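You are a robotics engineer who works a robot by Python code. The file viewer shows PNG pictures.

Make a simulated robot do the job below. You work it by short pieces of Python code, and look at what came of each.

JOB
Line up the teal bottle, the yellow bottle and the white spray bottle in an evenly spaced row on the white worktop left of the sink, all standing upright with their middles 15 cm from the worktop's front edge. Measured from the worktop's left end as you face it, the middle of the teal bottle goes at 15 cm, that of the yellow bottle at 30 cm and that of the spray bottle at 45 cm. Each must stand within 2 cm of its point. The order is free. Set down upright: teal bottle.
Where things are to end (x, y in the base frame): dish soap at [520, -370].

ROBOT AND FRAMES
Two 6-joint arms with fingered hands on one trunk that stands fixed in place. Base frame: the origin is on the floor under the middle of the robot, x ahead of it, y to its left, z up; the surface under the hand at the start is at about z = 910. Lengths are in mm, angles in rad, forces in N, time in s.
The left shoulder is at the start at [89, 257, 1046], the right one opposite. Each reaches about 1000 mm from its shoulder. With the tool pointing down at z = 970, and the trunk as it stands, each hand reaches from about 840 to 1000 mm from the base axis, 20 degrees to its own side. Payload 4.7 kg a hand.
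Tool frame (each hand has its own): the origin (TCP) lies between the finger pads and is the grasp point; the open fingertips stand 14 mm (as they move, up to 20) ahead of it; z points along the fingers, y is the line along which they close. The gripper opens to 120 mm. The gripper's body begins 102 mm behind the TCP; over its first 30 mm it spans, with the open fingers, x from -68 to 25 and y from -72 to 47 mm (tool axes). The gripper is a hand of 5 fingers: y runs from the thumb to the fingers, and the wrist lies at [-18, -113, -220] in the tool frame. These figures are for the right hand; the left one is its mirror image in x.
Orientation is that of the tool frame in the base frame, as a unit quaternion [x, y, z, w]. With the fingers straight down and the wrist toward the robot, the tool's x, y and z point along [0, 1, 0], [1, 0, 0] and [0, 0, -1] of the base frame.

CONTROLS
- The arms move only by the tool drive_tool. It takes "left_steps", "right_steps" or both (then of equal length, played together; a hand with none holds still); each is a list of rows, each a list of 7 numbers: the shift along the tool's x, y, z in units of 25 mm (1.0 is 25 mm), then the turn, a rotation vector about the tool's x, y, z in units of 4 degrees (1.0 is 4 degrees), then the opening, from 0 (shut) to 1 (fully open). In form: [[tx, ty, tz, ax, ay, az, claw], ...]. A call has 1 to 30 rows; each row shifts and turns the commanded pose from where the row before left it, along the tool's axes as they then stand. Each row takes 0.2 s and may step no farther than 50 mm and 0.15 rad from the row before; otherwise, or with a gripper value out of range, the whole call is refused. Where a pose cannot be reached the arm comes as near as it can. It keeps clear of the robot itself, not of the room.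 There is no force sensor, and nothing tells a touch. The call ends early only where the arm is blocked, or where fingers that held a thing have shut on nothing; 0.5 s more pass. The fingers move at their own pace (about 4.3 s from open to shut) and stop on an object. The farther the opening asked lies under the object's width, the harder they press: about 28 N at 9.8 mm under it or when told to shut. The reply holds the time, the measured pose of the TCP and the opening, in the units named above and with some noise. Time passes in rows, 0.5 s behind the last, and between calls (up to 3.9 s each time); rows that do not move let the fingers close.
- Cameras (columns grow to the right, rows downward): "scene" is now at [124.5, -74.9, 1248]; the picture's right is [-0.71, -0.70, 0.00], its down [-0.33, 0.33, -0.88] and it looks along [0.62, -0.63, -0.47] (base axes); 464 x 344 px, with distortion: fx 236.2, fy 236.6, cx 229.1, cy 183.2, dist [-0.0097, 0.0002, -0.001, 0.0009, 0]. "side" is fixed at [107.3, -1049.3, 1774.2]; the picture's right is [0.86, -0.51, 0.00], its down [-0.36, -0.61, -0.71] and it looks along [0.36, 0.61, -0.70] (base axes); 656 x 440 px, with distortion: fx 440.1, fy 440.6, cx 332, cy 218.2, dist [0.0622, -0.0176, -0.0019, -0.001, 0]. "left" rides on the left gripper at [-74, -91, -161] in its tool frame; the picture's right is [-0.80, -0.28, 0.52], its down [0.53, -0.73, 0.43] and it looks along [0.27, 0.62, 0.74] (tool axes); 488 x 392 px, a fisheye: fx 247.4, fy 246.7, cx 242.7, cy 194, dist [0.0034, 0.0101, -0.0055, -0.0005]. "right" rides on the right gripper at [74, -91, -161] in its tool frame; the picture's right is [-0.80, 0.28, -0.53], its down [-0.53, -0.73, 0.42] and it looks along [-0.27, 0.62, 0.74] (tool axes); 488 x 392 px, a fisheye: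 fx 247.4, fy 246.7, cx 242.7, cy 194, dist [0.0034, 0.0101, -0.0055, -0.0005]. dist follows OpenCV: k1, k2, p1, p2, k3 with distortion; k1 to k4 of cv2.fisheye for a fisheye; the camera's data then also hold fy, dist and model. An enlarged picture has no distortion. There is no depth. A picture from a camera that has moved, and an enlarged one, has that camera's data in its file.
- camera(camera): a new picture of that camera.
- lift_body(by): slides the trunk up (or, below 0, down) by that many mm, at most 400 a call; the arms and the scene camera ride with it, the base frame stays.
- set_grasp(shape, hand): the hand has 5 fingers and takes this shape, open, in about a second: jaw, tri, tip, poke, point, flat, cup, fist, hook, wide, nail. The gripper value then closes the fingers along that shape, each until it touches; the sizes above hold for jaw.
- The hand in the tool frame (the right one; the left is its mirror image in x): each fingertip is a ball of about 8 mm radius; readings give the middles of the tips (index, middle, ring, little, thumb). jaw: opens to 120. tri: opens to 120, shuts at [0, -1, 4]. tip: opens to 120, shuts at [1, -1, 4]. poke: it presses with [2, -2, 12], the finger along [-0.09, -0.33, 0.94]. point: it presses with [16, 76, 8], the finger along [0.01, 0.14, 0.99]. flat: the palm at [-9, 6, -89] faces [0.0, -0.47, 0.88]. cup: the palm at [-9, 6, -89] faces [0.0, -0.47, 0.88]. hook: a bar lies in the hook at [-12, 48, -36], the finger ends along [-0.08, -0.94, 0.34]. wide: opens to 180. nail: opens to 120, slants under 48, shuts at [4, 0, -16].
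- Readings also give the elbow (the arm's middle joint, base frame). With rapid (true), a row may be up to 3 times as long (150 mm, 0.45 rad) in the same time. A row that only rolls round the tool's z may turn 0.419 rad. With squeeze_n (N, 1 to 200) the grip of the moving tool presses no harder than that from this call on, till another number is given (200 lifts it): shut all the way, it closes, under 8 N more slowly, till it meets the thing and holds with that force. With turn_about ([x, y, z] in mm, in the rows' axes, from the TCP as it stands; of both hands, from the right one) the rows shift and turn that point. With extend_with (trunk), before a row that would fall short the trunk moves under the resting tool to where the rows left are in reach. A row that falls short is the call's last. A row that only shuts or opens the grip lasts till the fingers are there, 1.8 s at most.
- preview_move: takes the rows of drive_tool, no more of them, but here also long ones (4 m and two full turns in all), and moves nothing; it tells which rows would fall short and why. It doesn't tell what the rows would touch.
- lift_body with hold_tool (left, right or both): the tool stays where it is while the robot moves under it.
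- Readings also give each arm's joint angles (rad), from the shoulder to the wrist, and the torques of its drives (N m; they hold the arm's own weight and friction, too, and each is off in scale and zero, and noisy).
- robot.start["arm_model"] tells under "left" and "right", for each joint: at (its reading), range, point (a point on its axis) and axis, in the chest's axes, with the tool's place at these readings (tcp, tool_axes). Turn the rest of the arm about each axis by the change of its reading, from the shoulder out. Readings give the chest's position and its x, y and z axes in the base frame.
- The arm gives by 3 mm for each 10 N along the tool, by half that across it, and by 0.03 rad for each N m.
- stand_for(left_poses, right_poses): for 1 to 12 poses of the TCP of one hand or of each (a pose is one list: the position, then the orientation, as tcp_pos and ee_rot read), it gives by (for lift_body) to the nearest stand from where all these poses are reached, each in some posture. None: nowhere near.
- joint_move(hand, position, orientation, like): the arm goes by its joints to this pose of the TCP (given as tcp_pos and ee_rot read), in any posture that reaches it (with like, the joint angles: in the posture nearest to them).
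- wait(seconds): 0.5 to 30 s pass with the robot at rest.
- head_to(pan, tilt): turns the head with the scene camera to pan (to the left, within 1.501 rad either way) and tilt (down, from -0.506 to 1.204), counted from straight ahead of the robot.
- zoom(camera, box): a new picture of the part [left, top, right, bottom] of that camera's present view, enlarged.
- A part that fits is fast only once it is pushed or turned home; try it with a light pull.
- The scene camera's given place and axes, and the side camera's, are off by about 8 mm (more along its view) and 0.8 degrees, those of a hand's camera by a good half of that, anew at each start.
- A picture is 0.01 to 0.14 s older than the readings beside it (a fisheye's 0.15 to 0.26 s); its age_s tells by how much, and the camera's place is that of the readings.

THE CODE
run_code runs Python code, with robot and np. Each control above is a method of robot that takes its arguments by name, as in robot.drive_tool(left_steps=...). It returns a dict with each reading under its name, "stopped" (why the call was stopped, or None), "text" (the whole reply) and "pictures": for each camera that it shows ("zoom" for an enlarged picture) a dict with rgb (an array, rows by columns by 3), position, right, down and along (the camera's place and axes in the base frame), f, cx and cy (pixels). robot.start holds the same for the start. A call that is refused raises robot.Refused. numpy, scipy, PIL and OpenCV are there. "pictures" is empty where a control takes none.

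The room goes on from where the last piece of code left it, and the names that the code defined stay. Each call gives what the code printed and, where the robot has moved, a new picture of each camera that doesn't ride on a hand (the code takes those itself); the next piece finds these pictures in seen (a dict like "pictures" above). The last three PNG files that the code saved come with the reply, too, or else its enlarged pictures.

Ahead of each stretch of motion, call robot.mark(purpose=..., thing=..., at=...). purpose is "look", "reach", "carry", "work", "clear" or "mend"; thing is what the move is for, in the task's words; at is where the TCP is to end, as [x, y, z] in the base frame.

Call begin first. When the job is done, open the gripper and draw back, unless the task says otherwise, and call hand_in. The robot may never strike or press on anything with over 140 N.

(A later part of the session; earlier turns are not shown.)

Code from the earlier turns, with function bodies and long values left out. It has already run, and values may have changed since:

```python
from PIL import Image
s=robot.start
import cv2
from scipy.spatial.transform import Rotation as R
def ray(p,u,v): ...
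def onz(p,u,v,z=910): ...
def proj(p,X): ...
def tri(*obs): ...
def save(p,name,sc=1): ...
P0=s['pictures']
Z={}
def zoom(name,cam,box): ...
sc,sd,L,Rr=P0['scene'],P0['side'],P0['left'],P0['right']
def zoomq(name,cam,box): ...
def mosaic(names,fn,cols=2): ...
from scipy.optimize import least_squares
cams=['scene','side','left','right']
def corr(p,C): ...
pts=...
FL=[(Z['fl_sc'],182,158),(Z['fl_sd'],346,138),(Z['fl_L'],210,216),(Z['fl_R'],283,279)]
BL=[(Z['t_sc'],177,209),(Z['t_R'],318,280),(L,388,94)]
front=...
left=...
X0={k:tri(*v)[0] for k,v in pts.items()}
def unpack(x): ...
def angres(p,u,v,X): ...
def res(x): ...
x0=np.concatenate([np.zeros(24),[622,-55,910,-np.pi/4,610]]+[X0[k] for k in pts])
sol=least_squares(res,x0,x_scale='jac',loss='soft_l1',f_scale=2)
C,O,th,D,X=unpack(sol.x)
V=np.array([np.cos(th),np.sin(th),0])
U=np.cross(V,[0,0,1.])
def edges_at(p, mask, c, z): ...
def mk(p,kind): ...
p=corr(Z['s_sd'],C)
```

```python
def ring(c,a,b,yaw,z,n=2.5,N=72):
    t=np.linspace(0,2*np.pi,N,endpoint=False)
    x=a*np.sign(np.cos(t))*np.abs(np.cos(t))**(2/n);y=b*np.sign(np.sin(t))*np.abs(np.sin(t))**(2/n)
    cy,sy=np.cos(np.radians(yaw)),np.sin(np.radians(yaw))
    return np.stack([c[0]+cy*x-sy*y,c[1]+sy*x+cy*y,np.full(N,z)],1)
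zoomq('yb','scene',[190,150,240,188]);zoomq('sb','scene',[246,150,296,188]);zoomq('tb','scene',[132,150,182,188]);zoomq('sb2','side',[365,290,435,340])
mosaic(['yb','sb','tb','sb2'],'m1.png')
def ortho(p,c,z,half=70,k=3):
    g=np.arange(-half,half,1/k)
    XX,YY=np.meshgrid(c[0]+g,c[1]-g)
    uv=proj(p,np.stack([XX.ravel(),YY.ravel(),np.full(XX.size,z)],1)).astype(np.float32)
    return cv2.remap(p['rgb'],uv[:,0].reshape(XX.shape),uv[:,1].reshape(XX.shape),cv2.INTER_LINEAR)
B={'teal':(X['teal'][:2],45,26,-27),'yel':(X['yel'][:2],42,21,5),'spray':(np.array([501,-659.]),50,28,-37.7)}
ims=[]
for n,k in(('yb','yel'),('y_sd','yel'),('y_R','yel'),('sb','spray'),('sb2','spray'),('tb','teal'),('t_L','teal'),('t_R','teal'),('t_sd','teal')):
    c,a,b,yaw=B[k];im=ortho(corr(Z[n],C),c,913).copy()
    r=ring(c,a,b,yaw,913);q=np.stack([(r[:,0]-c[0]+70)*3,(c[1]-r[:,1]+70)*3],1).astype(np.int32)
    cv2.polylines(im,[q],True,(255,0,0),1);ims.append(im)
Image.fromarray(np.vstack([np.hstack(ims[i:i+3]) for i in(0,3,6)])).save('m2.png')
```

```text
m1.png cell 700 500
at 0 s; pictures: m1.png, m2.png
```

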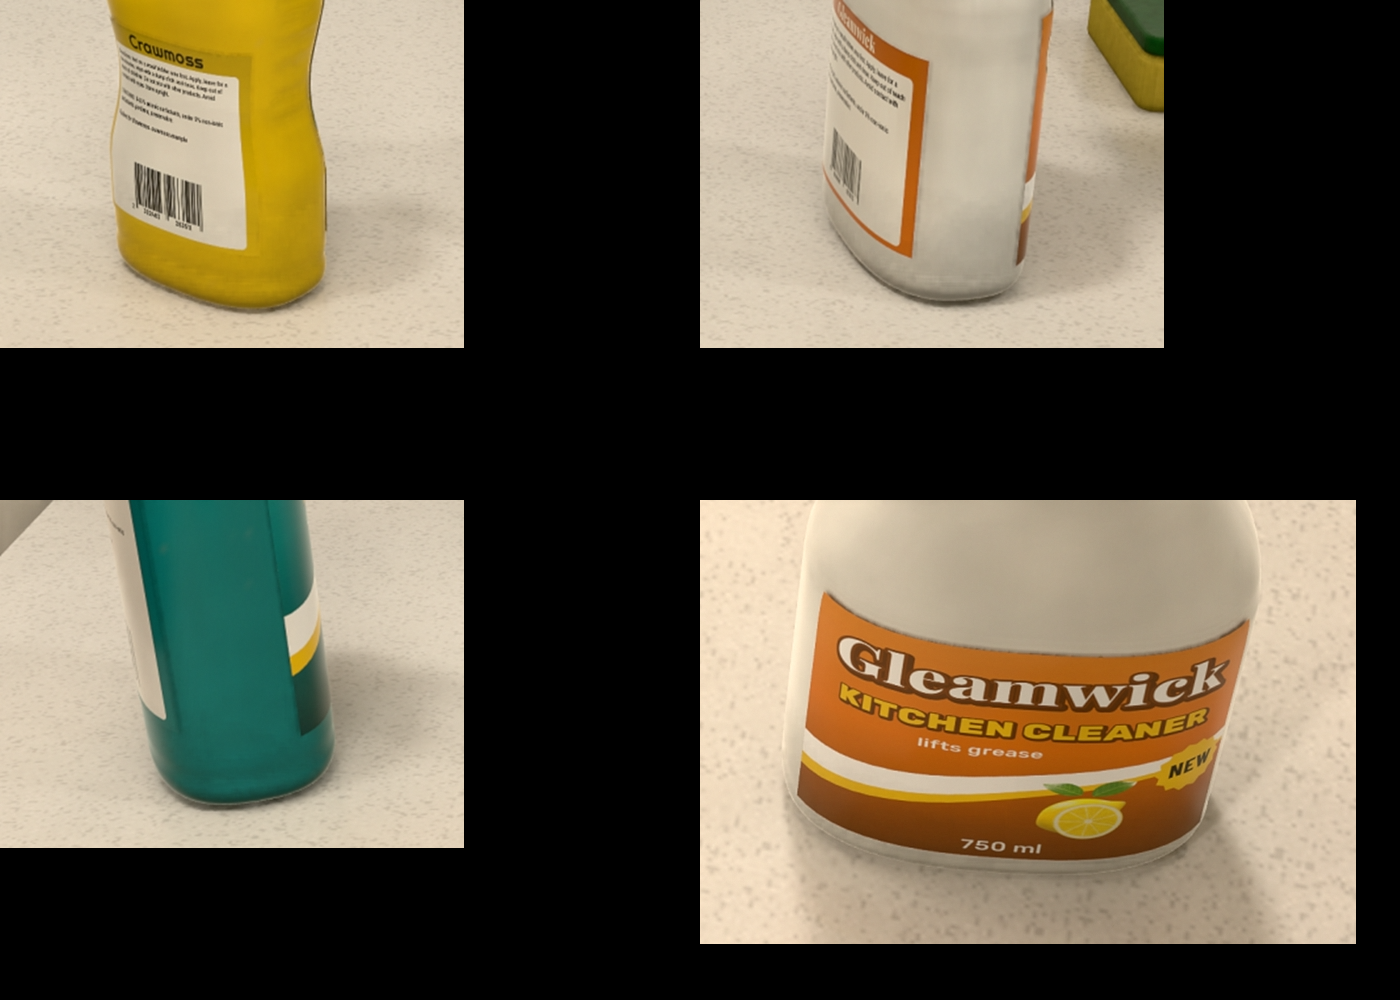

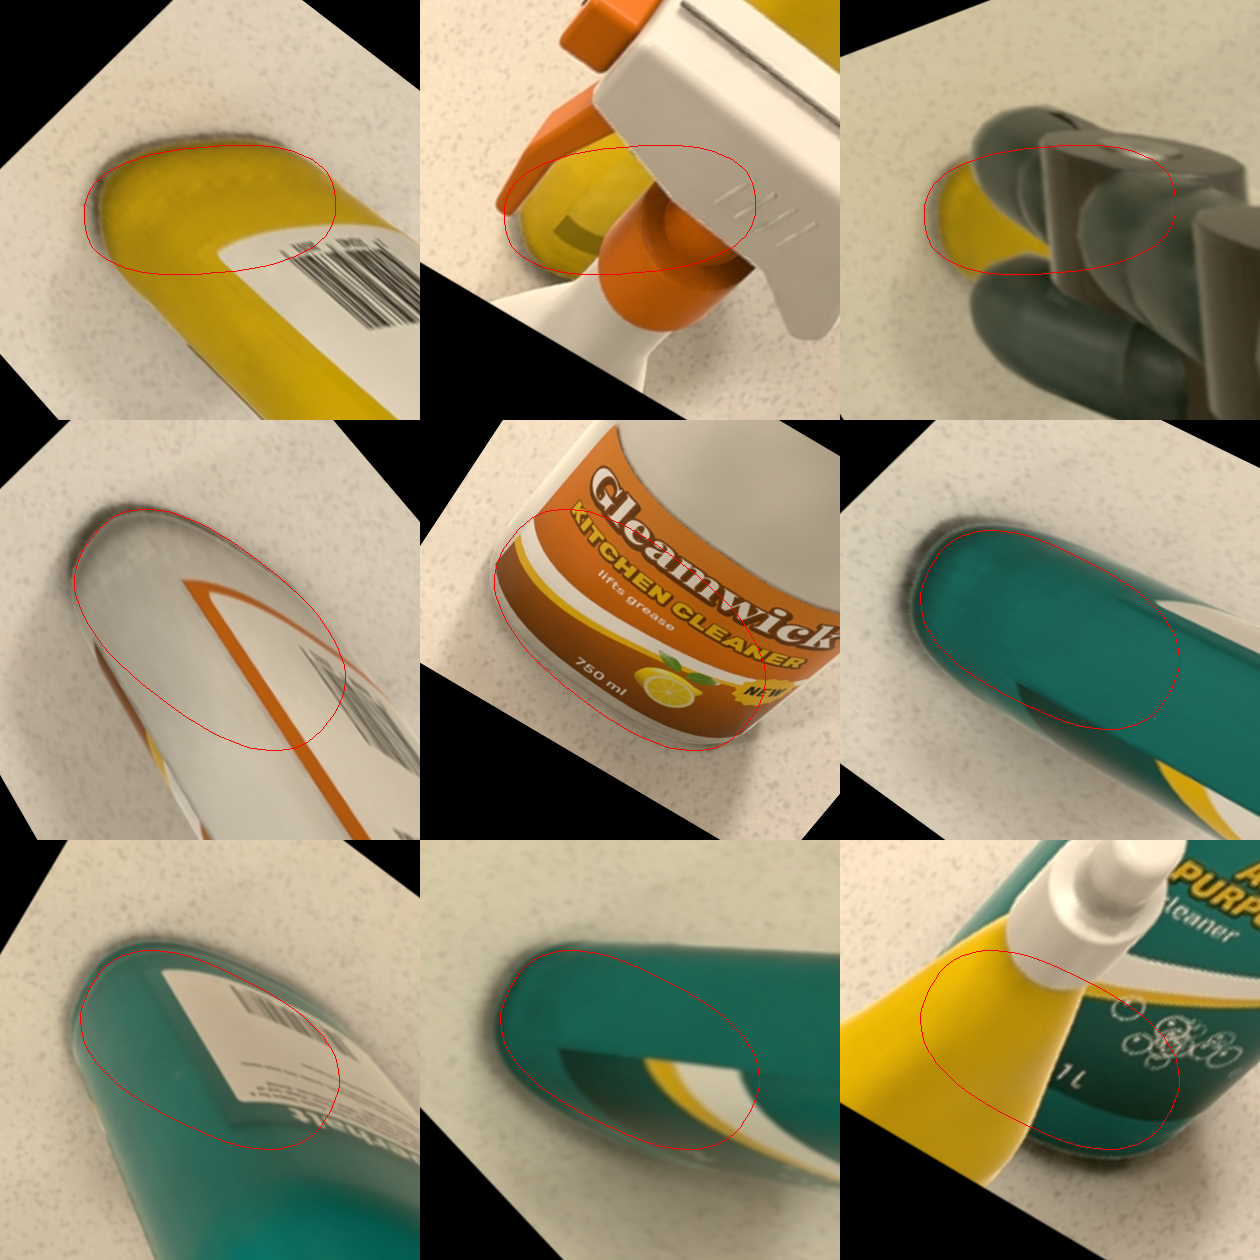

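```python
AM=s['arm_model']
chest0=np.array(s['chest position']);chA=np.array(s['chest axes']).T
def fk(q,hand='right',lift=0):
    m=AM[hand];Rm=np.eye(3);t=np.zeros(3);P=[]
    for i in range(7):
        p=np.array(m['point'][i]);a=np.array(m['axis'][i])
        P.append(Rm@p+t)
        if np.linalg.norm(a)<.5: continue
        Ri=R.from_rotvec(a/np.linalg.norm(a)*(q[i]-m['at'][i])).as_matrix()
        t=t+Rm@(p-Ri@p);Rm=Rm@Ri
    c=chest0+[0,0,lift]
    return chA@(Rm@np.array(m['tcp'])+t)+c, chA@Rm@np.array(m['tool_axes']).T, np.array(P)@chA.T+c
idx=[0,1,3,4,5,6]
def ik(pos,Rt,q0,hand='right',lift=0):
    rg=np.array(AM[hand]['range'])[idx]
    def f(x):
        q=np.zeros(7);q[idx]=x;p,Rm,_=fk(q,hand,lift)
        return np.concatenate([p-pos,200*R.from_matrix(Rm@Rt.T).as_rotvec()])
    r=least_squares(f,np.clip(np.array(q0)[idx],rg[:,0]+1e-3,rg[:,1]-1e-3),bounds=(rg[:,0],rg[:,1]),max_nfev=40)
    q=np.zeros(7);q[idx]=r.x
    return q,np.linalg.norm(r.fun),np.minimum(r.x-rg[:,0],rg[:,1]-r.x).min()
def side(yaw,pitch):
    a,b=np.radians([yaw,pitch]);z=np.array([np.cos(a)*np.cos(b),np.sin(a)*np.cos(b),-np.sin(b)]);y=np.array([np.sin(a),-np.cos(a),0]);return np.stack([np.cross(y,z),y,z],1)
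q0=np.array(s['right_joint angles'])
print(fk(q0)[0],fk(q0)[2])
O2=np.array([621,-55,910.])
T={k:(O2+a*U+150*V)[:2] for k,a in(('teal',150),('yel',300),('spray',450))}
S={'teal':np.array([753.5,-403]),'yel':np.array([613.5,-516]),'spray':np.array([501,-659.])}
H={'teal':-27,'yel':5,'spray':-37.7};GZ={'teal':1045,'yel':1025,'spray':1010}
print(T)
import time;t0=time.time()
rng=np.random.default_rng(0)
for lift in(0,200,400):
  for pitch in(10,30):
    print('lift',lift,'pitch',pitch)
    for k in S:
        for nm,c in(('pick',S[k]),('place',T[k])):
            sols=[]
            for seed in (q0,[0.5,0.5,0,1.5,0,0.8,0],[0.5,0.5,0,1.5,1.5,-1,0],[0.5,0.5,0,1.5,-1.5,1,2]):
                q,e,mg=ik(np.array([*c,GZ[k]]),side(H[k],pitch),seed,lift=lift)
                sols.append((round(e),-mg,q))
            e,mg,q=min(sols,key=lambda a:a[:2]) if sols[0][0]>0 else sols[0]
            print('  ',k,nm,e,round(-mg,2),q,fk(q,lift=lift)[2][3].round())
print(time.time()-t0)
```

```text
[ 306.24 -404.83 1177.36] [[  70.08 -189.98 1013.6 ]
 [  89.74 -262.1  1024.76]
 [  65.73 -377.77 1074.29]
 [  24.96 -639.14 1217.05]
 [  80.93 -582.95 1292.18]
 [ 191.99 -422.41 1397.2 ]
 [ 225.28 -422.5  1353.42]]
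{'teal': array([ 621.25, -267.13]), 'yel': array([ 515.3 , -373.32]), 'spray': array([ 409.36, -479.51])}
lift 0 pitch 10
   teal pick 0 0.27 [ 0.93  0.18  0.    1.79 -1.09 -1.74  1.96] [ 448. -282.  792.]
   teal place 0 0.05 [ 0.86 -0.35  0.    2.1  -1.61 -1.58  1.69] [367. -75. 757.]
   yel pick 0 0.11 [ 0.39  1.17  0.    2.4   0.15 -1.67  2.52] [ 214. -649.  882.]
   yel place 87 0.0 [ 0.84  0.09  0.    2.51  2.08  2.01 -1.8 ] [ 419. -253.  750.]
   spray pick 35 0.0 [ 0.11  1.52  0.    2.38  0.15 -2.01  3.  ] [ 120. -691.  996.]
   spray place 57 0.0 [ 0.69  0.17  0.    2.51  1.5   1.9  -1.75] [ 378. -300.  709.]
lift 0 pitch 30
   teal pick 10 0.0 [ 1.07  0.25  0.    1.71 -0.97 -2.01  1.74] [ 479. -294.  848.]
   teal place 3 0.0 [ 1.06 -0.19  0.    2.03  1.59  2.01 -1.77] [ 433. -115.  816.]
   yel pick 0 0.07 [ 0.61  1.2   0.    2.32  0.48 -1.94  2.28] [ 261. -643.  927.]
   yel place 76 0.0 [ 0.78  1.33  0.    2.51  1.05 -2.01  2.58] [ 263. -653. 1001.]
   spray pick 32 0.0 [ 0.23  1.71  0.    2.3   0.71 -2.01  3.  ] [ 122. -685. 1082.]
   spray place 58 0.0 [ 0.82  0.16  0.    2.51 -1.77 -2.01  0.97] [ 419. -284.  751.]
lift 200 pitch 10
   teal pick 0 0.45 [ 0.61  0.05  0.    1.7  -1.2  -1.49  2.31] [ 345. -257.  879.]
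   teal place 29 0.0 [ 0.44 -0.4   0.    1.97 -1.58 -1.36  2.15] [248. -85. 866.]
   yel pick 0 0.25 [ 0.05  0.72  0.    2.27 -0.31 -1.25  2.4 ] [ 122. -548.  896.]
   yel place 26 0.0 [-0.09  0.    0.    2.51 -0.68 -1.04  1.9 ] [  65. -267.  786.]
   spray pick 0 0.19 [ 0.04  0.72  0.    2.2  -0.7  -1.82  2.56] [ 120. -548.  895.]
   spray place 7 0.0 [-0.04 -0.09  0.    2.51 -1.35 -1.45  2.09] [  86. -229.  787.]
lift 200 pitch 30
   teal pick 0 0.19 [ 0.74  0.12  0.    1.7  -0.98 -1.82  2.01] [ 392. -277.  921.]
   teal place 2 0.0 [ 0.57 -0.4   0.    2.03 -1.5  -1.67  1.78] [286. -77. 890.]
   yel pick 0 0.21 [ 0.2   0.84  0.    2.3   0.01 -1.64  2.16] [ 179. -580.  943.]
   yel place 52 0.0 [ 0.23 -0.04  0.    2.51 -0.8  -1.63  1.48] [ 197. -244.  804.]
   spray pick 20 0.0 [ 0.09  0.9   0.    2.23 -0.31 -2.01  2.48] [ 136. -599.  953.]
   spray place 27 0.0 [ 0.22  0.04  0.    2.51  1.79  1.93 -1.48] [ 196. -279.  804.]
lift 400 pitch 10
   teal pick 0 0.19 [ 0.45 -0.01  0.    1.32 -1.35 -1.29  2.81] [ 285. -246. 1041.]
   teal place 9 0.0 [ 0.16 -0.4   0.    1.6  -1.76 -1.2   2.79] [ 158.  -96. 1030.]
   yel pick 0 0.39 [-0.1   0.41  0.    1.85 -0.74 -0.72  2.61] [  58. -437. 1021.]
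   yel place 0 0.36 [-0.33 -0.04  0.    2.13 -0.92 -0.59  2.33] [ -36. -243.  999.]
   spray pick 0 0.11 [-0.08  0.42  0.    1.77 -0.98 -1.39  2.89] [  69. -441. 1023.]
   spray place 0 0.24 [-0.29 -0.12  0.    2.05 -1.44 -1.22  2.77] [ -19. -214.  997.]
lift 400 pitch 30
   teal pick 0 0.44 [ 0.52  0.03  0.    1.43 -1.04 -1.52  2.39] [ 314. -258. 1057.]
   teal place 6 0.0 [ 0.25 -0.4   0.    1.75 -1.45 -1.42  2.28] [ 189.  -93. 1039.]
   yel pick 0 0.52 [-0.03  0.49  0.    1.99 -0.33 -1.1   2.12] [  91. -467. 1036.]
   yel place 0 0.22 [-0.22 -0.02  0.    2.29 -0.6  -1.06  1.79] [   6. -254.  990.]
   spray pick 0 0.36 [-0.02  0.54  0.    1.91 -0.61 -1.65  2.55] [  92. -484. 1046.]
   spray place 0 0.29 [-0.21 -0.06  0.    2.23 -1.13 -1.51  2.27] [  15. -240.  990.]
3.0537710189819336
at 0 s; pictures: none, as the robot has not moved
```

```python
def top(psi,tilt=0):
    a=np.radians(psi);y=np.array([np.cos(a),np.sin(a),0]);z=np.array([0,0,-1.]);M=np.stack([np.cross(y,z),y,z],1)
    return M@R.from_rotvec([-np.radians(tilt),0,0]).as_matrix()
TZ={'teal':1140,'yel':1105,'spray':1160}
for lift in(0,200):
  for k,psis in(('teal',(0,-30,63)),('yel',(0,-30,95)),('spray',(52,30))):
    for psi in psis:
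        for nm,c in(('pick',S[k]),('place',T[k])):
            q,e,mg=ik(np.array([*c,TZ[k]]),top(psi),q0,lift=lift)
            P=fk(q,lift=lift)[2]
            print(lift,k,psi,nm,round(e),round(mg,2),q,P[3].round(),P[5].round())
print()
for lift in(300,380,440):
  for pitch in(25,):
    for k,nm,c,h in(('teal','pick',S['teal'],-27),('teal','place',T['teal'],-10),('teal','place',T['teal'],5),('teal','place',T['teal'],20),('teal','place',T['teal'],45),('yel','pick',S['yel'],5),('yel','place',T['yel'],5),('yel','place',T['yel'],20),('yel','place',T['yel'],45),('spray','pick',S['spray'],-38),('spray','place',T['spray'],-15),('spray','place',T['spray'],5),('spray','place',T['spray'],45)):
        q,e,mg=ik(np.array([*c,GZ[k]]),side(h,pitch),[0.1,0.4,0,1.9,-0.6,-1.3,2.3],lift=lift)
        P=fk(q,lift=lift)[2]
        print(lift,k,h,nm,round(e),round(mg,2),q,P[3].round(),P[5].round())
```

```text
0 teal 0 pick 11 0.0 [ 1.44  0.77  0.    1.22  0.66 -2.01  0.14] [ 474. -450. 1072.] [ 639. -430. 1355.]
0 teal 0 place 70 0.0 [ 1.25  0.87  0.    1.91  1.17 -2.01  0.77] [ 443. -506. 1018.] [ 481. -370. 1314.]
0 teal -30 pick 47 0.0 [ 1.48  0.68  0.    1.15  0.28 -2.01  0.41] [ 490. -413. 1077.] [ 665. -391. 1353.]
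0 teal -30 place 120 0.0 [ 1.19  0.93  0.    2.    1.11 -2.01  1.16] [ 424. -530. 1006.] [ 460. -376. 1293.]
0 teal 63 pick 3 0.0 [ 1.74  0.78  0.    0.38  0.96 -2.01 -1.04] [ 461. -416. 1188.] [ 722. -513. 1361.]
0 teal 63 place 24 0.0 [ 1.34  0.8   0.    1.55  1.57 -2.01 -0.1 ] [ 464. -472. 1040.] [ 570. -398. 1341.]
0 yel 0 pick 4 0.0 [ 1.12  1.2   0.    1.61  1.18 -2.01  0.34] [ 343. -607. 1042.] [ 497. -536. 1323.]
0 yel 0 place 25 0.0 [ 1.12  1.26  0.    2.11  1.51 -2.01  0.91] [ 326. -618. 1054.] [ 384. -421. 1309.]
0 yel -30 pick 38 0.0 [ 1.04  1.24  0.    1.78  1.04 -2.01  0.8 ] [ 321. -622. 1031.] [ 470. -509. 1300.]
0 yel -30 place 54 0.0 [ 0.19  2.57  0.    2.14  1.99 -0.73  1.18] [  54. -498. 1373.] [ 359. -400. 1305.]
0 yel 95 pick 70 0.0 [ 1.11  1.19  0.    1.24  1.89 -2.01 -1.03] [ 345. -606. 1039.] [ 553. -641. 1289.]
0 yel 95 place 25 0.0 [ 1.14  1.1   0.    1.64  2.13 -2.01 -0.51] [ 374. -583. 1027.] [ 516. -502. 1310.]
0 spray 52 pick 27 0.0 [ 1.07  1.54  0.    1.11  1.83 -2.01 -0.73] [ 227. -659. 1107.] [ 411. -752. 1361.]
0 spray 52 place 0 0.26 [ 0.91  1.74  0.    1.71  2.26 -1.75 -0.25] [ 153. -670. 1137.] [ 354. -580. 1380.]
0 spray 30 pick 3 0.0 [ 1.11  1.53  0.    1.16  1.65 -2.01 -0.43] [ 233. -656. 1111.] [ 408. -731. 1378.]
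0 spray 30 place 5 0.45 [ 0.78  1.92  0.    1.81  2.18 -1.55  0.02] [  94. -660. 1183.] [ 326. -549. 1385.]
200 teal 0 pick 0 0.11 [ 1.02  0.72  0.    1.54  0.67 -1.9   0.25] [ 439. -481. 1109.] [ 640. -421. 1360.]
200 teal 0 place 44 0.0 [ 0.88  0.71  0.    2.13  0.91 -2.01  0.71] [ 410. -491. 1056.] [ 495. -344. 1337.]
200 teal -30 pick 18 0.0 [ 1.03  0.63  0.    1.59  0.31 -2.01  0.59] [ 453. -447. 1093.] [ 642. -376. 1351.]
200 teal -30 place 94 0.0 [ 0.82  0.74  0.    2.18  0.81 -2.01  1.08] [ 391. -508. 1045.] [ 479. -351. 1319.]
200 teal 63 pick 0 0.1 [ 1.17  0.77  0.    1.03  1.23 -1.91 -0.83] [ 454. -480. 1168.] [ 718. -512. 1360.]
200 teal 63 place 0 0.03 [ 0.98  0.69  0.    1.79  1.41 -1.97 -0.19] [ 434. -476. 1088.] [ 586. -376. 1360.]
200 yel 0 pick 0 0.37 [ 0.61  1.22  0.    1.86  1.16 -1.64  0.44] [ 259. -645. 1133.] [ 500. -534. 1325.]
200 yel 0 place 0 0.03 [ 0.7   1.08  0.    2.36  1.18 -1.98  0.91] [ 304. -613. 1105.] [ 402. -391. 1325.]
200 yel -30 pick 0 0.0 [ 0.7   1.07  0.    1.95  0.79 -2.    0.86] [ 308. -610. 1102.] [ 506. -475. 1325.]
200 yel -30 place 43 0.0 [ 0.64  1.15  0.    2.42  1.12 -2.01  1.36] [ 278. -632. 1116.] [ 381. -393. 1316.]
200 yel 95 pick 27 0.0 [ 0.83  1.07  0.    1.29  1.75 -2.01 -1.22] [ 335. -601. 1134.] [ 604. -632. 1318.]
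200 yel 95 place 0 0.06 [ 0.76  1.    0.    1.82  1.93 -1.95 -0.71] [ 334. -589. 1095.] [ 543. -485. 1325.]
200 spray 52 pick 0 0.41 [ 0.41  1.62  0.    1.32  2.09 -1.6  -0.93] [ 151. -685. 1256.] [ 445. -759. 1380.]
200 spray 52 place 39 0.55 [ 0.19  1.92  0.    1.95  2.32 -1.21 -0.58] [ 102. -665. 1366.] [ 413. -563. 1392.]
200 spray 30 pick 7 0.52 [-0.01  1.92  0.    1.45  2.34 -1.12 -0.73] [ 103. -666. 1361.] [ 423. -734. 1382.]
200 spray 30 place 53 0.43 [ 0.27  1.92  0.    2.08  2.01 -1.19  0.02] [ 102. -664. 1369.] [ 392. -517. 1402.]

300 teal -27 pick 0 0.42 [ 0.58  0.05  0.    1.6  -1.06 -1.59  2.26] [ 334. -260.  971.] [ 620. -208. 1122.]
300 teal -10 place 11 0.0 [ 0.22 -0.4   0.    2.13 -1.16 -1.23  1.8 ] [177. -94. 935.] [ 441. -132. 1126.]
300 teal 5 place 0 0.07 [ 0.14 -0.33  0.    2.25 -0.83 -1.16  1.58] [ 153. -125.  917.] [ 405. -172. 1122.]
300 teal 20 place 0 0.19 [ 0.12 -0.1   0.    2.32 -0.43 -1.23  1.49] [ 151. -220.  895.] [ 388. -231. 1122.]
300 teal 45 place 0 0.22 [ 0.11  0.33  0.    2.29  0.22 -1.14  1.49] [ 150. -404.  916.] [ 395. -333. 1122.]
300 yel 5 pick 0 0.35 [ 0.02  0.62  0.    2.17 -0.25 -1.28  2.18] [ 113. -515.  968.] [ 397. -421. 1102.]
300 yel 5 place 0 0.01 [-0.11  0.02  0.    2.5  -0.55 -1.28  1.71] [  53. -276.  886.] [ 299. -278. 1102.]
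300 yel 20 place 0 0.0 [-0.17  0.33  0.    2.51 -0.21 -1.22  1.81] [  24. -405.  911.] [ 282. -338. 1102.]
300 yel 45 place 0 0.14 [-0.26  0.8   0.    2.37  0.26 -0.77  1.88] [  -0. -572. 1022.] [ 289. -440. 1102.]
300 spray -38 pick 0 0.19 [ 0.02  0.65  0.    2.09 -0.57 -1.82  2.5 ] [ 111. -525.  975.] [ 408. -442. 1087.]
300 spray -15 place 14 0.0 [-0.32  0.15  0.    2.51 -0.81 -1.35  2.1 ] [ -37. -326.  903.] [ 245. -313. 1069.]
300 spray 5 place 14 0.0 [-0.51  0.57  0.    2.51 -0.47 -1.11  2.33] [-112. -483.  990.] [ 193. -392. 1067.]
300 spray 45 place 7 0.0 [-0.74  1.25  0.    2.29 -0.62 -0.4   3.  ] [ -87. -657. 1226.] [ 185. -538. 1087.]
380 teal -27 pick 0 0.42 [ 0.51  0.02  0.    1.46 -1.1  -1.48  2.43] [ 308. -255. 1034.] [ 620. -208. 1122.]
380 teal -10 place 7 0.0 [ 0.09 -0.4   0.    1.97 -1.23 -1.06  2.04] [ 135.  -97. 1005.] [ 439. -127. 1123.]
380 teal 5 place 0 0.08 [ 0.02 -0.32  0.    2.1  -0.87 -0.95  1.76] [ 108. -131.  989.] [ 405. -172. 1122.]
380 teal 20 place 0 0.27 [-0.01 -0.13  0.    2.17 -0.45 -0.96  1.56] [  98. -210.  970.] [ 388. -231. 1122.]
380 teal 45 place 0 0.38 [-0.    0.24  0.    2.14  0.21 -0.89  1.36] [ 102. -369.  979.] [ 395. -333. 1122.]
380 yel 5 pick 0 0.5 [-0.04  0.5   0.    2.01 -0.37 -1.05  2.2 ] [  84. -470. 1018.] [ 397. -421. 1102.]
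380 yel 5 place 0 0.2 [-0.24 -0.03  0.    2.31 -0.61 -0.99  1.84] [  -0. -253.  971.] [ 299. -278. 1102.]
380 yel 20 place 0 0.19 [-0.28  0.22  0.    2.32 -0.28 -0.91  1.8 ] [ -24. -358.  986.] [ 282. -338. 1102.]
380 yel 45 place 0 0.31 [-0.31  0.61  0.    2.2   0.31 -0.6   1.61] [ -28. -508. 1054.] [ 289. -440. 1102.]
380 spray -38 pick 0 0.38 [-0.03  0.53  0.    1.93 -0.68 -1.63  2.59] [  88. -481. 1024.] [ 408. -442. 1087.]
380 spray -15 place 0 0.15 [-0.41  0.11  0.    2.36 -0.83 -1.17  2.23] [ -74. -304.  991.] [ 239. -316. 1087.]
380 spray 5 place 0 0.15 [-0.54  0.41  0.    2.36 -0.53 -0.93  2.28] [-130. -421. 1045.] [ 193. -385. 1087.]
380 spray 45 place 0 0.41 [-0.65  0.96  0.    2.11 -0.35 -0.17  2.52] [-120. -600. 1199.] [ 183. -546. 1087.]
440 teal -27 pick 0 0.41 [ 0.48  0.01  0.    1.32 -1.13 -1.4   2.58] [ 298. -252. 1087.] [ 620. -208. 1122.]
440 teal -10 place 0 0.01 [ 0.04 -0.39  0.    1.84 -1.32 -0.99  2.24] [ 116. -102. 1060.] [ 437. -119. 1122.]
440 teal 5 place 0 0.11 [-0.04 -0.3   0.    1.96 -0.94 -0.82  1.93] [  88. -142. 1044.] [ 405. -172. 1122.]
440 teal 20 place 0 0.27 [-0.07 -0.13  0.    2.03 -0.5  -0.77  1.65] [  74. -210. 1029.] [ 388. -231. 1122.]
440 teal 45 place 0 0.52 [-0.05  0.2   0.    2.    0.24 -0.71  1.27] [  79. -349. 1034.] [ 395. -333. 1122.]
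440 yel 5 pick 0 0.64 [-0.07  0.42  0.    1.87 -0.48 -0.89  2.26] [  73. -441. 1063.] [ 397. -421. 1102.]
440 yel 5 place 0 0.36 [-0.29 -0.04  0.    2.15 -0.7  -0.82  1.98] [ -20. -246. 1035.] [ 299. -278. 1102.]
440 yel 20 place 0 0.35 [-0.32  0.17  0.    2.16 -0.34 -0.71  1.84] [ -41. -334. 1045.] [ 282. -338. 1102.]
440 yel 45 place 0 0.46 [-0.32  0.51  0.    2.05  0.4  -0.46  1.4 ] [ -38. -469. 1092.] [ 289. -440. 1102.]
440 spray -38 pick 0 0.31 [-0.05  0.46  0.    1.78 -0.75 -1.49  2.69] [  81. -454. 1069.] [ 408. -442. 1087.]
440 spray -15 place 0 0.32 [-0.44  0.07  0.    2.19 -0.92 -1.02  2.38] [ -86. -288. 1054.] [ 239. -316. 1087.]
440 spray 5 place 0 0.32 [-0.54  0.32  0.    2.19 -0.65 -0.76  2.35] [-134. -386. 1094.] [ 193. -385. 1087.]
440 spray 45 place 0 0.56 [-0.59  0.8   0.    1.96  0.51 -0.06  1.52] [-124. -557. 1202.] [ 183. -546. 1087.]
at 0 s; pictures: none, as the robot has not moved
```

```python
PIT=22
def pose(c,z,h,back=0,pit=PIT):
    M=side(h,pit);d=np.array([np.cos(np.radians(h)),np.sin(np.radians(h)),0])
    return [float(a) for a in np.concatenate([np.array([c[0],c[1],z])-back*d,R.from_matrix(M).as_quat()])]
GZ={'teal':1045,'yel':1020,'spray':1010}
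for k,hs in(('teal',(-10,0,10,20,30,45)),('yel',(0,10,20,30,45)),('spray',(-20,-10,0,10,20,30,45))):
    print(k,'pick',robot.stand_for(right_poses=[pose(S[k],GZ[k],H[k]),pose(S[k],GZ[k]+10,H[k],80)])['text'])
    for h in hs:
        print('  ',h,robot.stand_for(right_poses=[pose(T[k],GZ[k],h),pose(T[k],GZ[k]+15,h),pose(T[k],GZ[k]+10,h,75)])['text'])
```

```text
teal pick by: 0.0
   -10 by: None
   0 by: None
   10 by: None
   20 by: 300.0
   30 by: 300.0
   45 by: -100.0
yel pick by: 200.0
   0 by: None
   10 by: 400.0
   20 by: 400.0
   30 by: 400.0
   45 by: 300.0
spray pick by: -100.0
   -20 by: None
   -10 by: 400.0
   0 by: -300.0
   10 by: 400.0
   20 by: 300.0
   30 by: 300.0
   45 by: 300.0
at 0 s; pictures: scene, side
```

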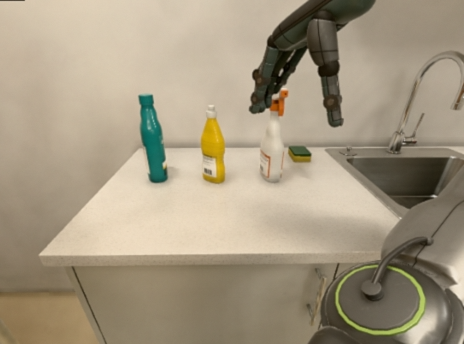

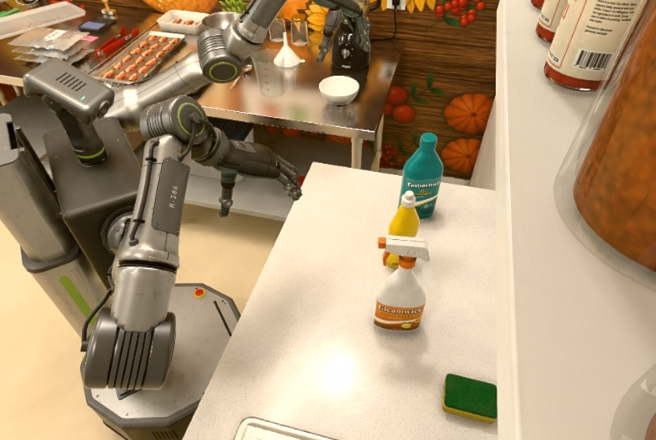

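```python
HG={'teal':-27,'yel':0,'spray':-36}
for hp in(25,30,35,45):
    ps=[]
    for k in S:
        ps+=[pose(S[k],GZ[k],HG[k]),pose(S[k],GZ[k]+10,HG[k],80),pose(T[k],GZ[k],hp),pose(T[k],GZ[k]+10,hp,75)]
    print(hp,robot.stand_for(right_poses=ps)['text'])
anchor=pose(T['yel'],GZ['yel']+10,10,75)
print(robot.stand_for(right_poses=[anchor])['text'])
anch=[pose(T['yel'],GZ['yel'],10),pose(T['yel'],GZ['yel']+15,10),anchor]
for k in S:
    for dh in(0,10):
      for back in(0,40,80,120):
        p=pose(S[k],GZ[k]+10,HG[k]+dh,back)
        q,e,mg=ik(np.array(p[:3]),R.from_quat(p[3:]).as_matrix(),[0.1,0.4,0,1.9,-0.6,-1.3,2.3],lift=400)
        print(k,dh,back,robot.stand_for(right_poses=anch+[p])['text'],q,fk(q,lift=400)[2][3].round())
```

```text
25 by: 400.0
30 by: 400.0
35 by: 300.0
45 by: 300.0
by: 400.0
teal 0 0 by: 400.0 [ 0.49  0.01  0.    1.43 -1.15 -1.42  2.51] [ 301. -252. 1049.]
teal 0 40 by: 400.0 [ 0.41 -0.05  0.    1.55 -1.21 -1.43  2.46] [ 269. -229. 1033.]
teal 0 80 by: 400.0 [ 0.33 -0.13  0.    1.66 -1.27 -1.41  2.41] [ 235. -202. 1022.]
teal 0 120 by: None [ 0.25 -0.21  0.    1.76 -1.34 -1.37  2.38] [ 200. -170. 1016.]
teal 10 0 by: 400.0 [ 0.41  0.04  0.    1.56 -1.03 -1.28  2.39] [ 272. -270. 1033.]
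teal 10 40 by: 400.0 [ 0.32 -0.01  0.    1.68 -1.07 -1.28  2.33] [ 237. -252. 1018.]
teal 10 80 by: 400.0 [ 0.24 -0.07  0.    1.8  -1.11 -1.26  2.28] [ 202. -229. 1007.]
teal 10 120 by: 400.0 [ 0.16 -0.14  0.    1.9  -1.15 -1.22  2.23] [ 166. -202. 1001.]
yel 0 0 by: 400.0 [-0.04  0.41  0.    1.96 -0.53 -1.03  2.29] [  85. -437. 1021.]
yel 0 40 by: 400.0 [-0.13  0.42  0.    2.05 -0.54 -1.03  2.31] [  45. -440. 1024.]
yel 0 80 by: 400.0 [-0.22  0.43  0.    2.13 -0.54 -1.03  2.33] [   4. -443. 1029.]
yel 0 120 by: 400.0 [-0.32  0.44  0.    2.2  -0.56 -1.02  2.36] [ -37. -445. 1039.]
yel 10 0 by: 400.0 [-0.09  0.52  0.    1.95 -0.36 -0.87  2.25] [  65. -479. 1042.]
yel 10 40 by: 400.0 [-0.18  0.56  0.    2.03 -0.37 -0.86  2.31] [  25. -492. 1053.]
yel 10 80 by: 400.0 [-0.27  0.6   0.    2.09 -0.39 -0.85  2.37] [ -15. -505. 1068.]
yel 10 120 by: 400.0 [-0.37  0.64  0.    2.14 -0.43 -0.83  2.46] [ -55. -516. 1089.]
spray 0 0 by: 400.0 [-0.06  0.51  0.    1.9  -0.73 -1.53  2.65] [  74. -474. 1040.]
spray 0 40 by: 400.0 [-0.13  0.46  0.    2.   -0.78 -1.55  2.62] [  44. -455. 1030.]
spray 0 80 by: 400.0 [-0.2   0.4   0.    2.09 -0.84 -1.55  2.59] [  13. -429. 1022.]
spray 0 120 by: 400.0 [-0.27  0.32  0.    2.17 -0.9  -1.53  2.56] [ -19. -398. 1016.]
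spray 10 0 by: 400.0 [-0.15  0.58  0.    1.95 -0.63 -1.37  2.65] [  37. -500. 1057.]
spray 10 40 by: 400.0 [-0.23  0.55  0.    2.04 -0.67 -1.39  2.65] [   2. -488. 1054.]
spray 10 80 by: 400.0 [-0.31  0.51  0.    2.13 -0.71 -1.39  2.64] [ -34. -472. 1052.]
spray 10 120 by: 400.0 [-0.39  0.47  0.    2.2  -0.75 -1.38  2.64] [ -70. -451. 1053.]
at 0 s; pictures: scene, side
```

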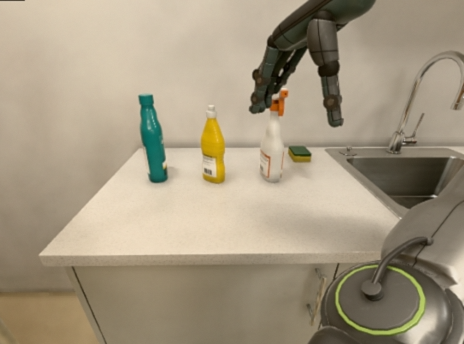

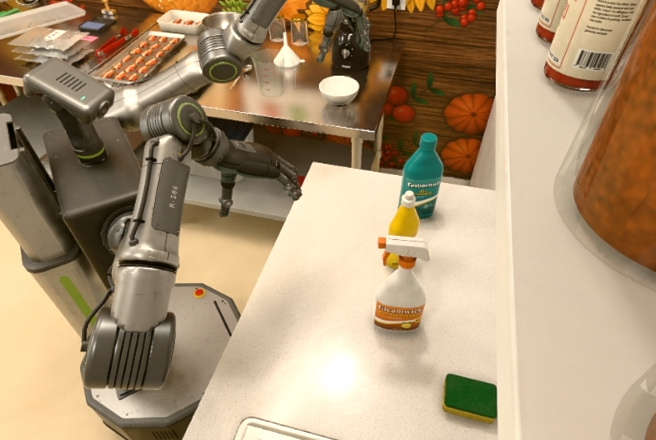

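```python
PROF={'teal':[(0,47,28),(155,48,28),(200,26,21),(222,17,17),(251,18,18)],
      'yel':[(0,41,24),(120,41,24),(190,13,13),(210,14,14),(225,9,9)],
      'spray':[(0,50,28),(110,51,28),(180,16,15),(195,16,15),(196,55,18),(272,60,15)]}
def cloud(k,c,h,dz=0):
    pr=np.array(PROF[k],float);zs=np.append(np.arange(0,pr[-1,0],8),pr[-1,0])
    return np.vstack([ring(c,np.interp(z,pr[:,0],pr[:,1]),np.interp(z,pr[:,0],pr[:,2]),h,910+z+dz,N=36) for z in zs])
def caps(w):
    y=w/2+8;L_=[]
    for x,z in((7,4),(-13,5),(-33,0),(-51,-22)):
        L_+=[('finger',[x,y,z],[x,y+8,z-28],11),('finger',[x,y+8,z-28],[x,40,-85],13)]
    L_+=[('thumb',[0,-y,3],[0,-y/2-30,-60],12),('thumb',[0,-y/2-30,-60],[0,-45,-110],22)]
    for x in(3,-42):L_+=[('palm',[x,25,-105],[x,-55,-155],25)]
    L_+=[('wrist',[-18,-60,-155],[-18,-113,-220],48),('cam',[74,-91,-161],[20,-91,-175],25)]
    return L_
def segd(P,a,b):
    ab=b-a;t=np.clip((P-a)@ab/(ab@ab),0,1);return np.linalg.norm(P-a-t[:,None]*ab,axis=1).min()
def tabled(a,b):
    Q=np.linspace(a,b,12)-O2;u=Q@U;v=Q@V
    return np.sqrt(np.maximum(-u,0)**2+np.maximum(-v,0)**2+np.maximum(Q[:,2],0)**2).min()
def clear(q,w,clouds,lift=400):
    p,M,P=fk(q,lift=lift)
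    segs=[(n,p+M@a,p+M@b,r) for n,a,b,r in caps(w)]+[('fore',P[4],P[5],55),('elb',P[3],P[4],70),('upper',P[1],P[3],70)]
    out={k:min((round(segd(c,a,b)-r),n) for n,a,b,r in segs) for k,c in clouds.items()}
    out['table']=min((round(tabled(a,b)-r),n) for n,a,b,r in segs)
    return out
CL={k:cloud(k,S[k],H[k]) for k in S}
d=np.array([np.cos(np.radians(-27)),np.sin(np.radians(-27))])
pre=pose(S['teal']-130*d,1085,-10)
qpre,e,mg=ik(np.array(pre[:3]),R.from_quat(pre[3:]).as_matrix(),[0.1,0.4,0,1.9,-0.6,-1.3,2.3],lift=400)
print(pre,qpre,e,robot.stand_for(right_poses=anch+[pre])['text'])
pa=fk(q0,lift=400)[0];pb=np.array(pre[:3])
for t in np.linspace(0,1,13):
    q=q0+(qpre-q0)*t;p,M,P=fk(q,lift=400)
    print(p.round(),round(segd(p[None],pa,pb)),'uv',round((p-O2)@U),round((p-O2)@V),'z',M[:,2],P[3].round(),P[5].round(),clear(q,120,CL))
```

```text
[637.6691518555122, -343.9812350338589, 1085.0, 0.8258828342981833, -0.07225538540175021, 0.5570650056480871, 0.04873687284121246] [ 0.14 -0.17  0.    2.02 -1.05 -1.17  2.06] 2.2300091121583142e-12 by: None
[ 306. -405. 1577.] 0 uv 470 24 z [ 0. -0. -1.] [  25. -639. 1617.] [ 192. -422. 1797.] {'teal': (536, 'finger'), 'yel': (493, 'finger'), 'spray': (432, 'finger'), 'table': (494, 'upper')}
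[ 396. -419. 1560.] 68 uv 417 97 z [ 0.11  0.06 -0.99] [  97. -660. 1582.] [ 258. -442. 1766.] {'teal': (474, 'finger'), 'yel': (445, 'finger'), 'spray': (405, 'finger'), 'table': (493, 'upper')}
[ 480. -425. 1535.] 125 uv 361 162 z [ 0.22  0.14 -0.97] [ 162. -670. 1531.] [ 320. -456. 1722.] {'teal': (416, 'finger'), 'yel': (404, 'finger'), 'spray': (379, 'upper'), 'table': (488, 'upper')}
[ 556. -425. 1502.] 171 uv 308 216 z [ 0.33  0.23 -0.92] [ 217. -668. 1469.] [ 376. -463. 1669.] {'teal': (362, 'finger'), 'yel': (366, 'finger'), 'spray': (303, 'elb'), 'table': (466, 'upper')}
[ 622. -423. 1463.] 203 uv 260 260 z [ 0.43  0.3  -0.85] [ 260. -654. 1398.] [ 423. -462. 1607.] {'teal': (310, 'finger'), 'yel': (315, 'thumb'), 'spray': (220, 'elb'), 'table': (418, 'elb')}
[ 674. -418. 1417.] 221 uv 219 294 z [ 0.54  0.36 -0.76] [ 289. -628. 1322.] [ 461. -452. 1539.] {'teal': (247, 'thumb'), 'yel': (275, 'thumb'), 'spray': (145, 'elb'), 'table': (342, 'elb')}
[ 713. -413. 1367.] 225 uv 189 318 z [ 0.64  0.38 -0.67] [ 302. -590. 1246.] [ 487. -435. 1468.] {'teal': (186, 'thumb'), 'yel': (221, 'elb'), 'spray': (88, 'elb'), 'table': (266, 'elb')}
[ 736. -408. 1314.] 215 uv 169 331 z [ 0.73  0.36 -0.58] [ 302. -541. 1175.] [ 502. -410. 1398.] {'teal': (133, 'thumb'), 'yel': (174, 'elb'), 'spray': (73, 'elb'), 'table': (195, 'elb')}
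[ 743. -402. 1259.] 191 uv 159 331 z [ 0.81  0.31 -0.5 ] [ 288. -482. 1111.] [ 507. -377. 1331.] {'teal': (87, 'finger'), 'yel': (129, 'palm'), 'spray': (112, 'elb'), 'table': (131, 'elb')}
[ 735. -393. 1205.] 154 uv 159 320 z [ 0.87  0.22 -0.43] [ 264. -415. 1060.] [ 502. -338. 1271.] {'teal': (40, 'finger'), 'yel': (74, 'finger'), 'spray': (178, 'elb'), 'table': (80, 'elb')}
[ 713. -382. 1156.] 108 uv 166 295 z [ 0.91  0.1  -0.39] [ 231. -343. 1023.] [ 489. -294. 1220.] {'teal': (23, 'finger'), 'yel': (40, 'finger'), 'spray': (213, 'palm'), 'table': (64, 'elb')}
[ 679. -365. 1115.] 55 uv 179 260 z [ 0.93 -0.03 -0.38] [ 195. -266. 1003.] [ 471. -246. 1179.] {'teal': (42, 'finger'), 'yel': (47, 'finger'), 'spray': (212, 'finger'), 'table': (87, 'elb')}
[ 638. -344. 1085.] 0 uv 193 216 z [ 0.91 -0.16 -0.37] [ 158. -189. 1001.] [ 450. -196. 1151.] {'teal': (71, 'finger'), 'yel': (73, 'finger'), 'spray': (214, 'finger'), 'table': (125, 'finger')}
at 0 s; pictures: scene, side
```

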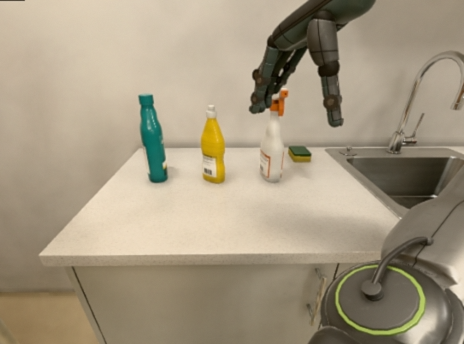

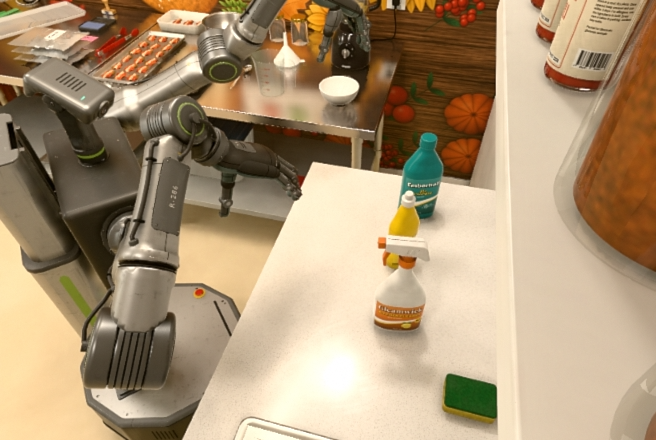

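```python
from scipy.spatial.transform import Slerp
def rows_from(p0,M0,path):
    rows=[];p=np.array(p0,float);M=M0
    for p1,M1,w in path:
        rows.append([*(M.T@(p1-p)/25),*(R.from_matrix(M.T@M1).as_rotvec()/np.radians(4)),w/120]);p=np.array(p1,float);M=M1
    return [[float(a) for a in r] for r in rows]
def line(p0,M0,p1,M1,n,w=120):
    sl=Slerp([0,1],R.from_matrix([M0,M1]));return [(p0+(p1-p0)*t,sl(t).as_matrix(),w) for t in np.arange(1,n+1)/n]
pc=np.array(s['right_tcp_pos']);Mc=R.from_quat(s['right_ee_rot']).as_matrix()
path=line(pc,Mc,np.array([640,-360,1085-400.]),side(-5,22),24)
print(robot.preview_move(right_steps=rows_from(pc,Mc,path))['text'])
for mid in (pose((480,-390),1330,35,pit=40),pose((520,-380),1250,25,pit=32),pose((560,-370),1200,15,pit=28)):
    qm,e,mg=ik(np.array(mid[:3]),R.from_quat(mid[3:]).as_matrix(),[0.1,0.4,0,1.9,-0.6,-1.3,2.3],lift=400)
    print(mid[:3],qm,e,mg,robot.stand_for(right_poses=anch+[mid])['text'])
    for t in np.linspace(0,1,7):
        q=q0+(qm-q0)*t;p,M,P=fk(q,lift=400)
        print(p.round(),round(segd(p[None],pa,np.array(mid[:3]))),'uv',round((p-O2)@U),round((p-O2)@V),'z',M[:,2],P[3].round(),P[5].round(),clear(q,120,CL))
```

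```text
right hand would fall short: row 1, 2, 3, 4, 5, 6, 7, 8, 9, 10, 11, 12, 13, 14, 15, 16, 17, 18, 19, 20, 21, 22, 23, 24 (row 1: the arm can't take that pose from this posture; short by 15.0 mm and 0.052 rad; another posture of the arm reaches the last pose; with extend_with the robot looks for a place from which the rows are in reach)
right fingertips at the last pose, as now bent (base frame): [[640.0, -428.0, 691.0], [633.0, -427.0, 672.0], [621.0, -427.0, 656.0], [594.0, -423.0, 647.0], [648.0, -291.0, 685.0]]
[480.0, -390.0, 1330.0] [-0.06  2.09  0.    2.51  0.81 -0.83  2.71] 46.625264978654286 1.2434497875801753e-14 by: None
[ 306. -405. 1577.] 0 uv 470 24 z [ 0. -0. -1.] [  25. -639. 1617.] [ 192. -422. 1797.] {'teal': (536, 'finger'), 'yel': (493, 'finger'), 'spray': (432, 'finger'), 'table': (494, 'upper')}
[ 376. -417. 1547.] 42 uv 429 82 z [ 0.09  0.09 -0.99] [  37. -637. 1624.] [ 242. -418. 1757.] {'teal': (474, 'finger'), 'yel': (436, 'finger'), 'spray': (385, 'finger'), 'table': (491, 'upper')}
[ 434. -430. 1512.] 74 uv 397 132 z [ 0.21  0.14 -0.97] [  51. -635. 1629.] [ 282. -418. 1708.] {'teal': (421, 'finger'), 'yel': (385, 'finger'), 'spray': (342, 'finger'), 'table': (489, 'upper')}
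[ 479. -438. 1473.] 91 uv 371 170 z [ 0.34  0.19 -0.92] [  65. -635. 1631.] [ 311. -419. 1654.] {'teal': (372, 'finger'), 'yel': (337, 'finger'), 'spray': (301, 'finger'), 'table': (488, 'upper')}
[ 508. -436. 1429.] 91 uv 349 189 z [ 0.43  0.26 -0.86] [  80. -635. 1631.] [ 326. -422. 1598.] {'teal': (324, 'finger'), 'yel': (283, 'finger'), 'spray': (260, 'finger'), 'table': (487, 'upper')}
[ 520. -423. 1382.] 71 uv 332 188 z [ 0.49  0.37 -0.79] [  94. -636. 1628.] [ 329. -425. 1542.] {'teal': (274, 'finger'), 'yel': (227, 'finger'), 'spray': (214, 'finger'), 'table': (443, 'finger')}
[ 512. -399. 1333.] 34 uv 321 166 z [ 0.5   0.5  -0.71] [ 107. -637. 1622.] [ 321. -429. 1489.] {'teal': (233, 'finger'), 'yel': (176, 'finger'), 'spray': (175, 'finger'), 'table': (381, 'finger')}
[520.0, -380.0, 1250.0] [ 0.07  1.11  0.    2.51  0.44 -1.35  2.23] 52.65724721304788 4.440892098500626e-16 by: None
[ 306. -405. 1577.] 0 uv 470 24 z [ 0. -0. -1.] [  25. -639. 1617.] [ 192. -422. 1797.] {'teal': (536, 'finger'), 'yel': (493, 'finger'), 'spray': (432, 'finger'), 'table': (494, 'upper')}
[ 394. -419. 1523.] 48 uv 418 96 z [ 0.05  0.06 -1.  ] [  90. -659. 1586.] [ 269. -430. 1738.] {'teal': (442, 'finger'), 'yel': (406, 'finger'), 'spray': (364, 'finger'), 'table': (491, 'upper')}
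[ 466. -424. 1459.] 75 uv 371 150 z [ 0.13  0.15 -0.98] [ 141. -673. 1532.] [ 325. -436. 1663.] {'teal': (353, 'finger'), 'yel': (325, 'finger'), 'spray': (304, 'finger'), 'table': (487, 'upper')}
[ 518. -420. 1392.] 83 uv 331 185 z [ 0.24  0.26 -0.93] [ 172. -681. 1463.] [ 358. -438. 1581.] {'teal': (273, 'finger'), 'yel': (246, 'finger'), 'spray': (251, 'finger'), 'table': (461, 'thumb')}
[ 549. -412. 1330.] 74 uv 304 201 z [ 0.38  0.37 -0.85] [ 180. -680. 1383.] [ 368. -437. 1498.] {'teal': (208, 'finger'), 'yel': (176, 'finger'), 'spray': (202, 'finger'), 'table': (397, 'finger')}
[ 560. -405. 1278.] 55 uv 290 204 z [ 0.53  0.47 -0.71] [ 164. -669. 1302.] [ 358. -432. 1419.] {'teal': (166, 'finger'), 'yel': (117, 'finger'), 'spray': (159, 'finger'), 'table': (322, 'elb')}
[ 552. -403. 1240.] 41 uv 295 197 z [ 0.69  0.5  -0.53] [ 125. -647. 1226.] [ 330. -423. 1349.] {'teal': (156, 'finger'), 'yel': (78, 'finger'), 'spray': (126, 'finger'), 'table': (246, 'elb')}
[560.0, -370.0, 1200.0] [ 0.14  0.33  0.    2.51 -0.26 -1.59  1.74] 15.37364438401576 4.440892098500626e-16 by: None
[ 306. -405. 1577.] 0 uv 470 24 z [ 0. -0. -1.] [  25. -639. 1617.] [ 192. -422. 1797.] {'teal': (536, 'finger'), 'yel': (493, 'finger'), 'spray': (432, 'finger'), 'table': (494, 'upper')}
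[ 425. -423. 1511.] 67 uv 399 121 z [ 0.08  0.02 -1.  ] [ 134. -668. 1553.] [ 292. -435. 1721.] {'teal': (416, 'finger'), 'yel': (388, 'finger'), 'spray': (359, 'finger'), 'table': (491, 'upper')}
[ 520. -414. 1433.] 100 uv 326 182 z [ 0.21  0.1  -0.97] [ 215. -670. 1452.] [ 362. -433. 1624.] {'teal': (306, 'finger'), 'yel': (300, 'finger'), 'spray': (292, 'elb'), 'table': (458, 'upper')}
[ 583. -389. 1356.] 107 uv 263 209 z [ 0.36  0.23 -0.91] [ 259. -644. 1329.] [ 398. -417. 1519.] {'teal': (213, 'finger'), 'yel': (227, 'finger'), 'spray': (171, 'elb'), 'table': (349, 'elb')}
[ 613. -365. 1290.] 95 uv 225 213 z [ 0.53  0.34 -0.78] [ 261. -589. 1203.] [ 403. -390. 1420.] {'teal': (143, 'finger'), 'yel': (163, 'finger'), 'spray': (107, 'elb'), 'table': (223, 'elb')}
[ 611. -357. 1238.] 64 uv 221 206 z [ 0.71  0.36 -0.61] [ 226. -507. 1094.] [ 383. -354. 1337.] {'teal': (106, 'finger'), 'yel': (99, 'finger'), 'spray': (153, 'elb'), 'table': (114, 'elb')}
[ 573. -373. 1193.] 15 uv 259 190 z [ 0.86  0.22 -0.46] [ 165. -402. 1019.] [ 347. -314. 1277.] {'teal': (135, 'finger'), 'yel': (68, 'finger'), 'spray': (155, 'finger'), 'table': (63, 'elb')}
at 0 s; pictures: scene, side
```

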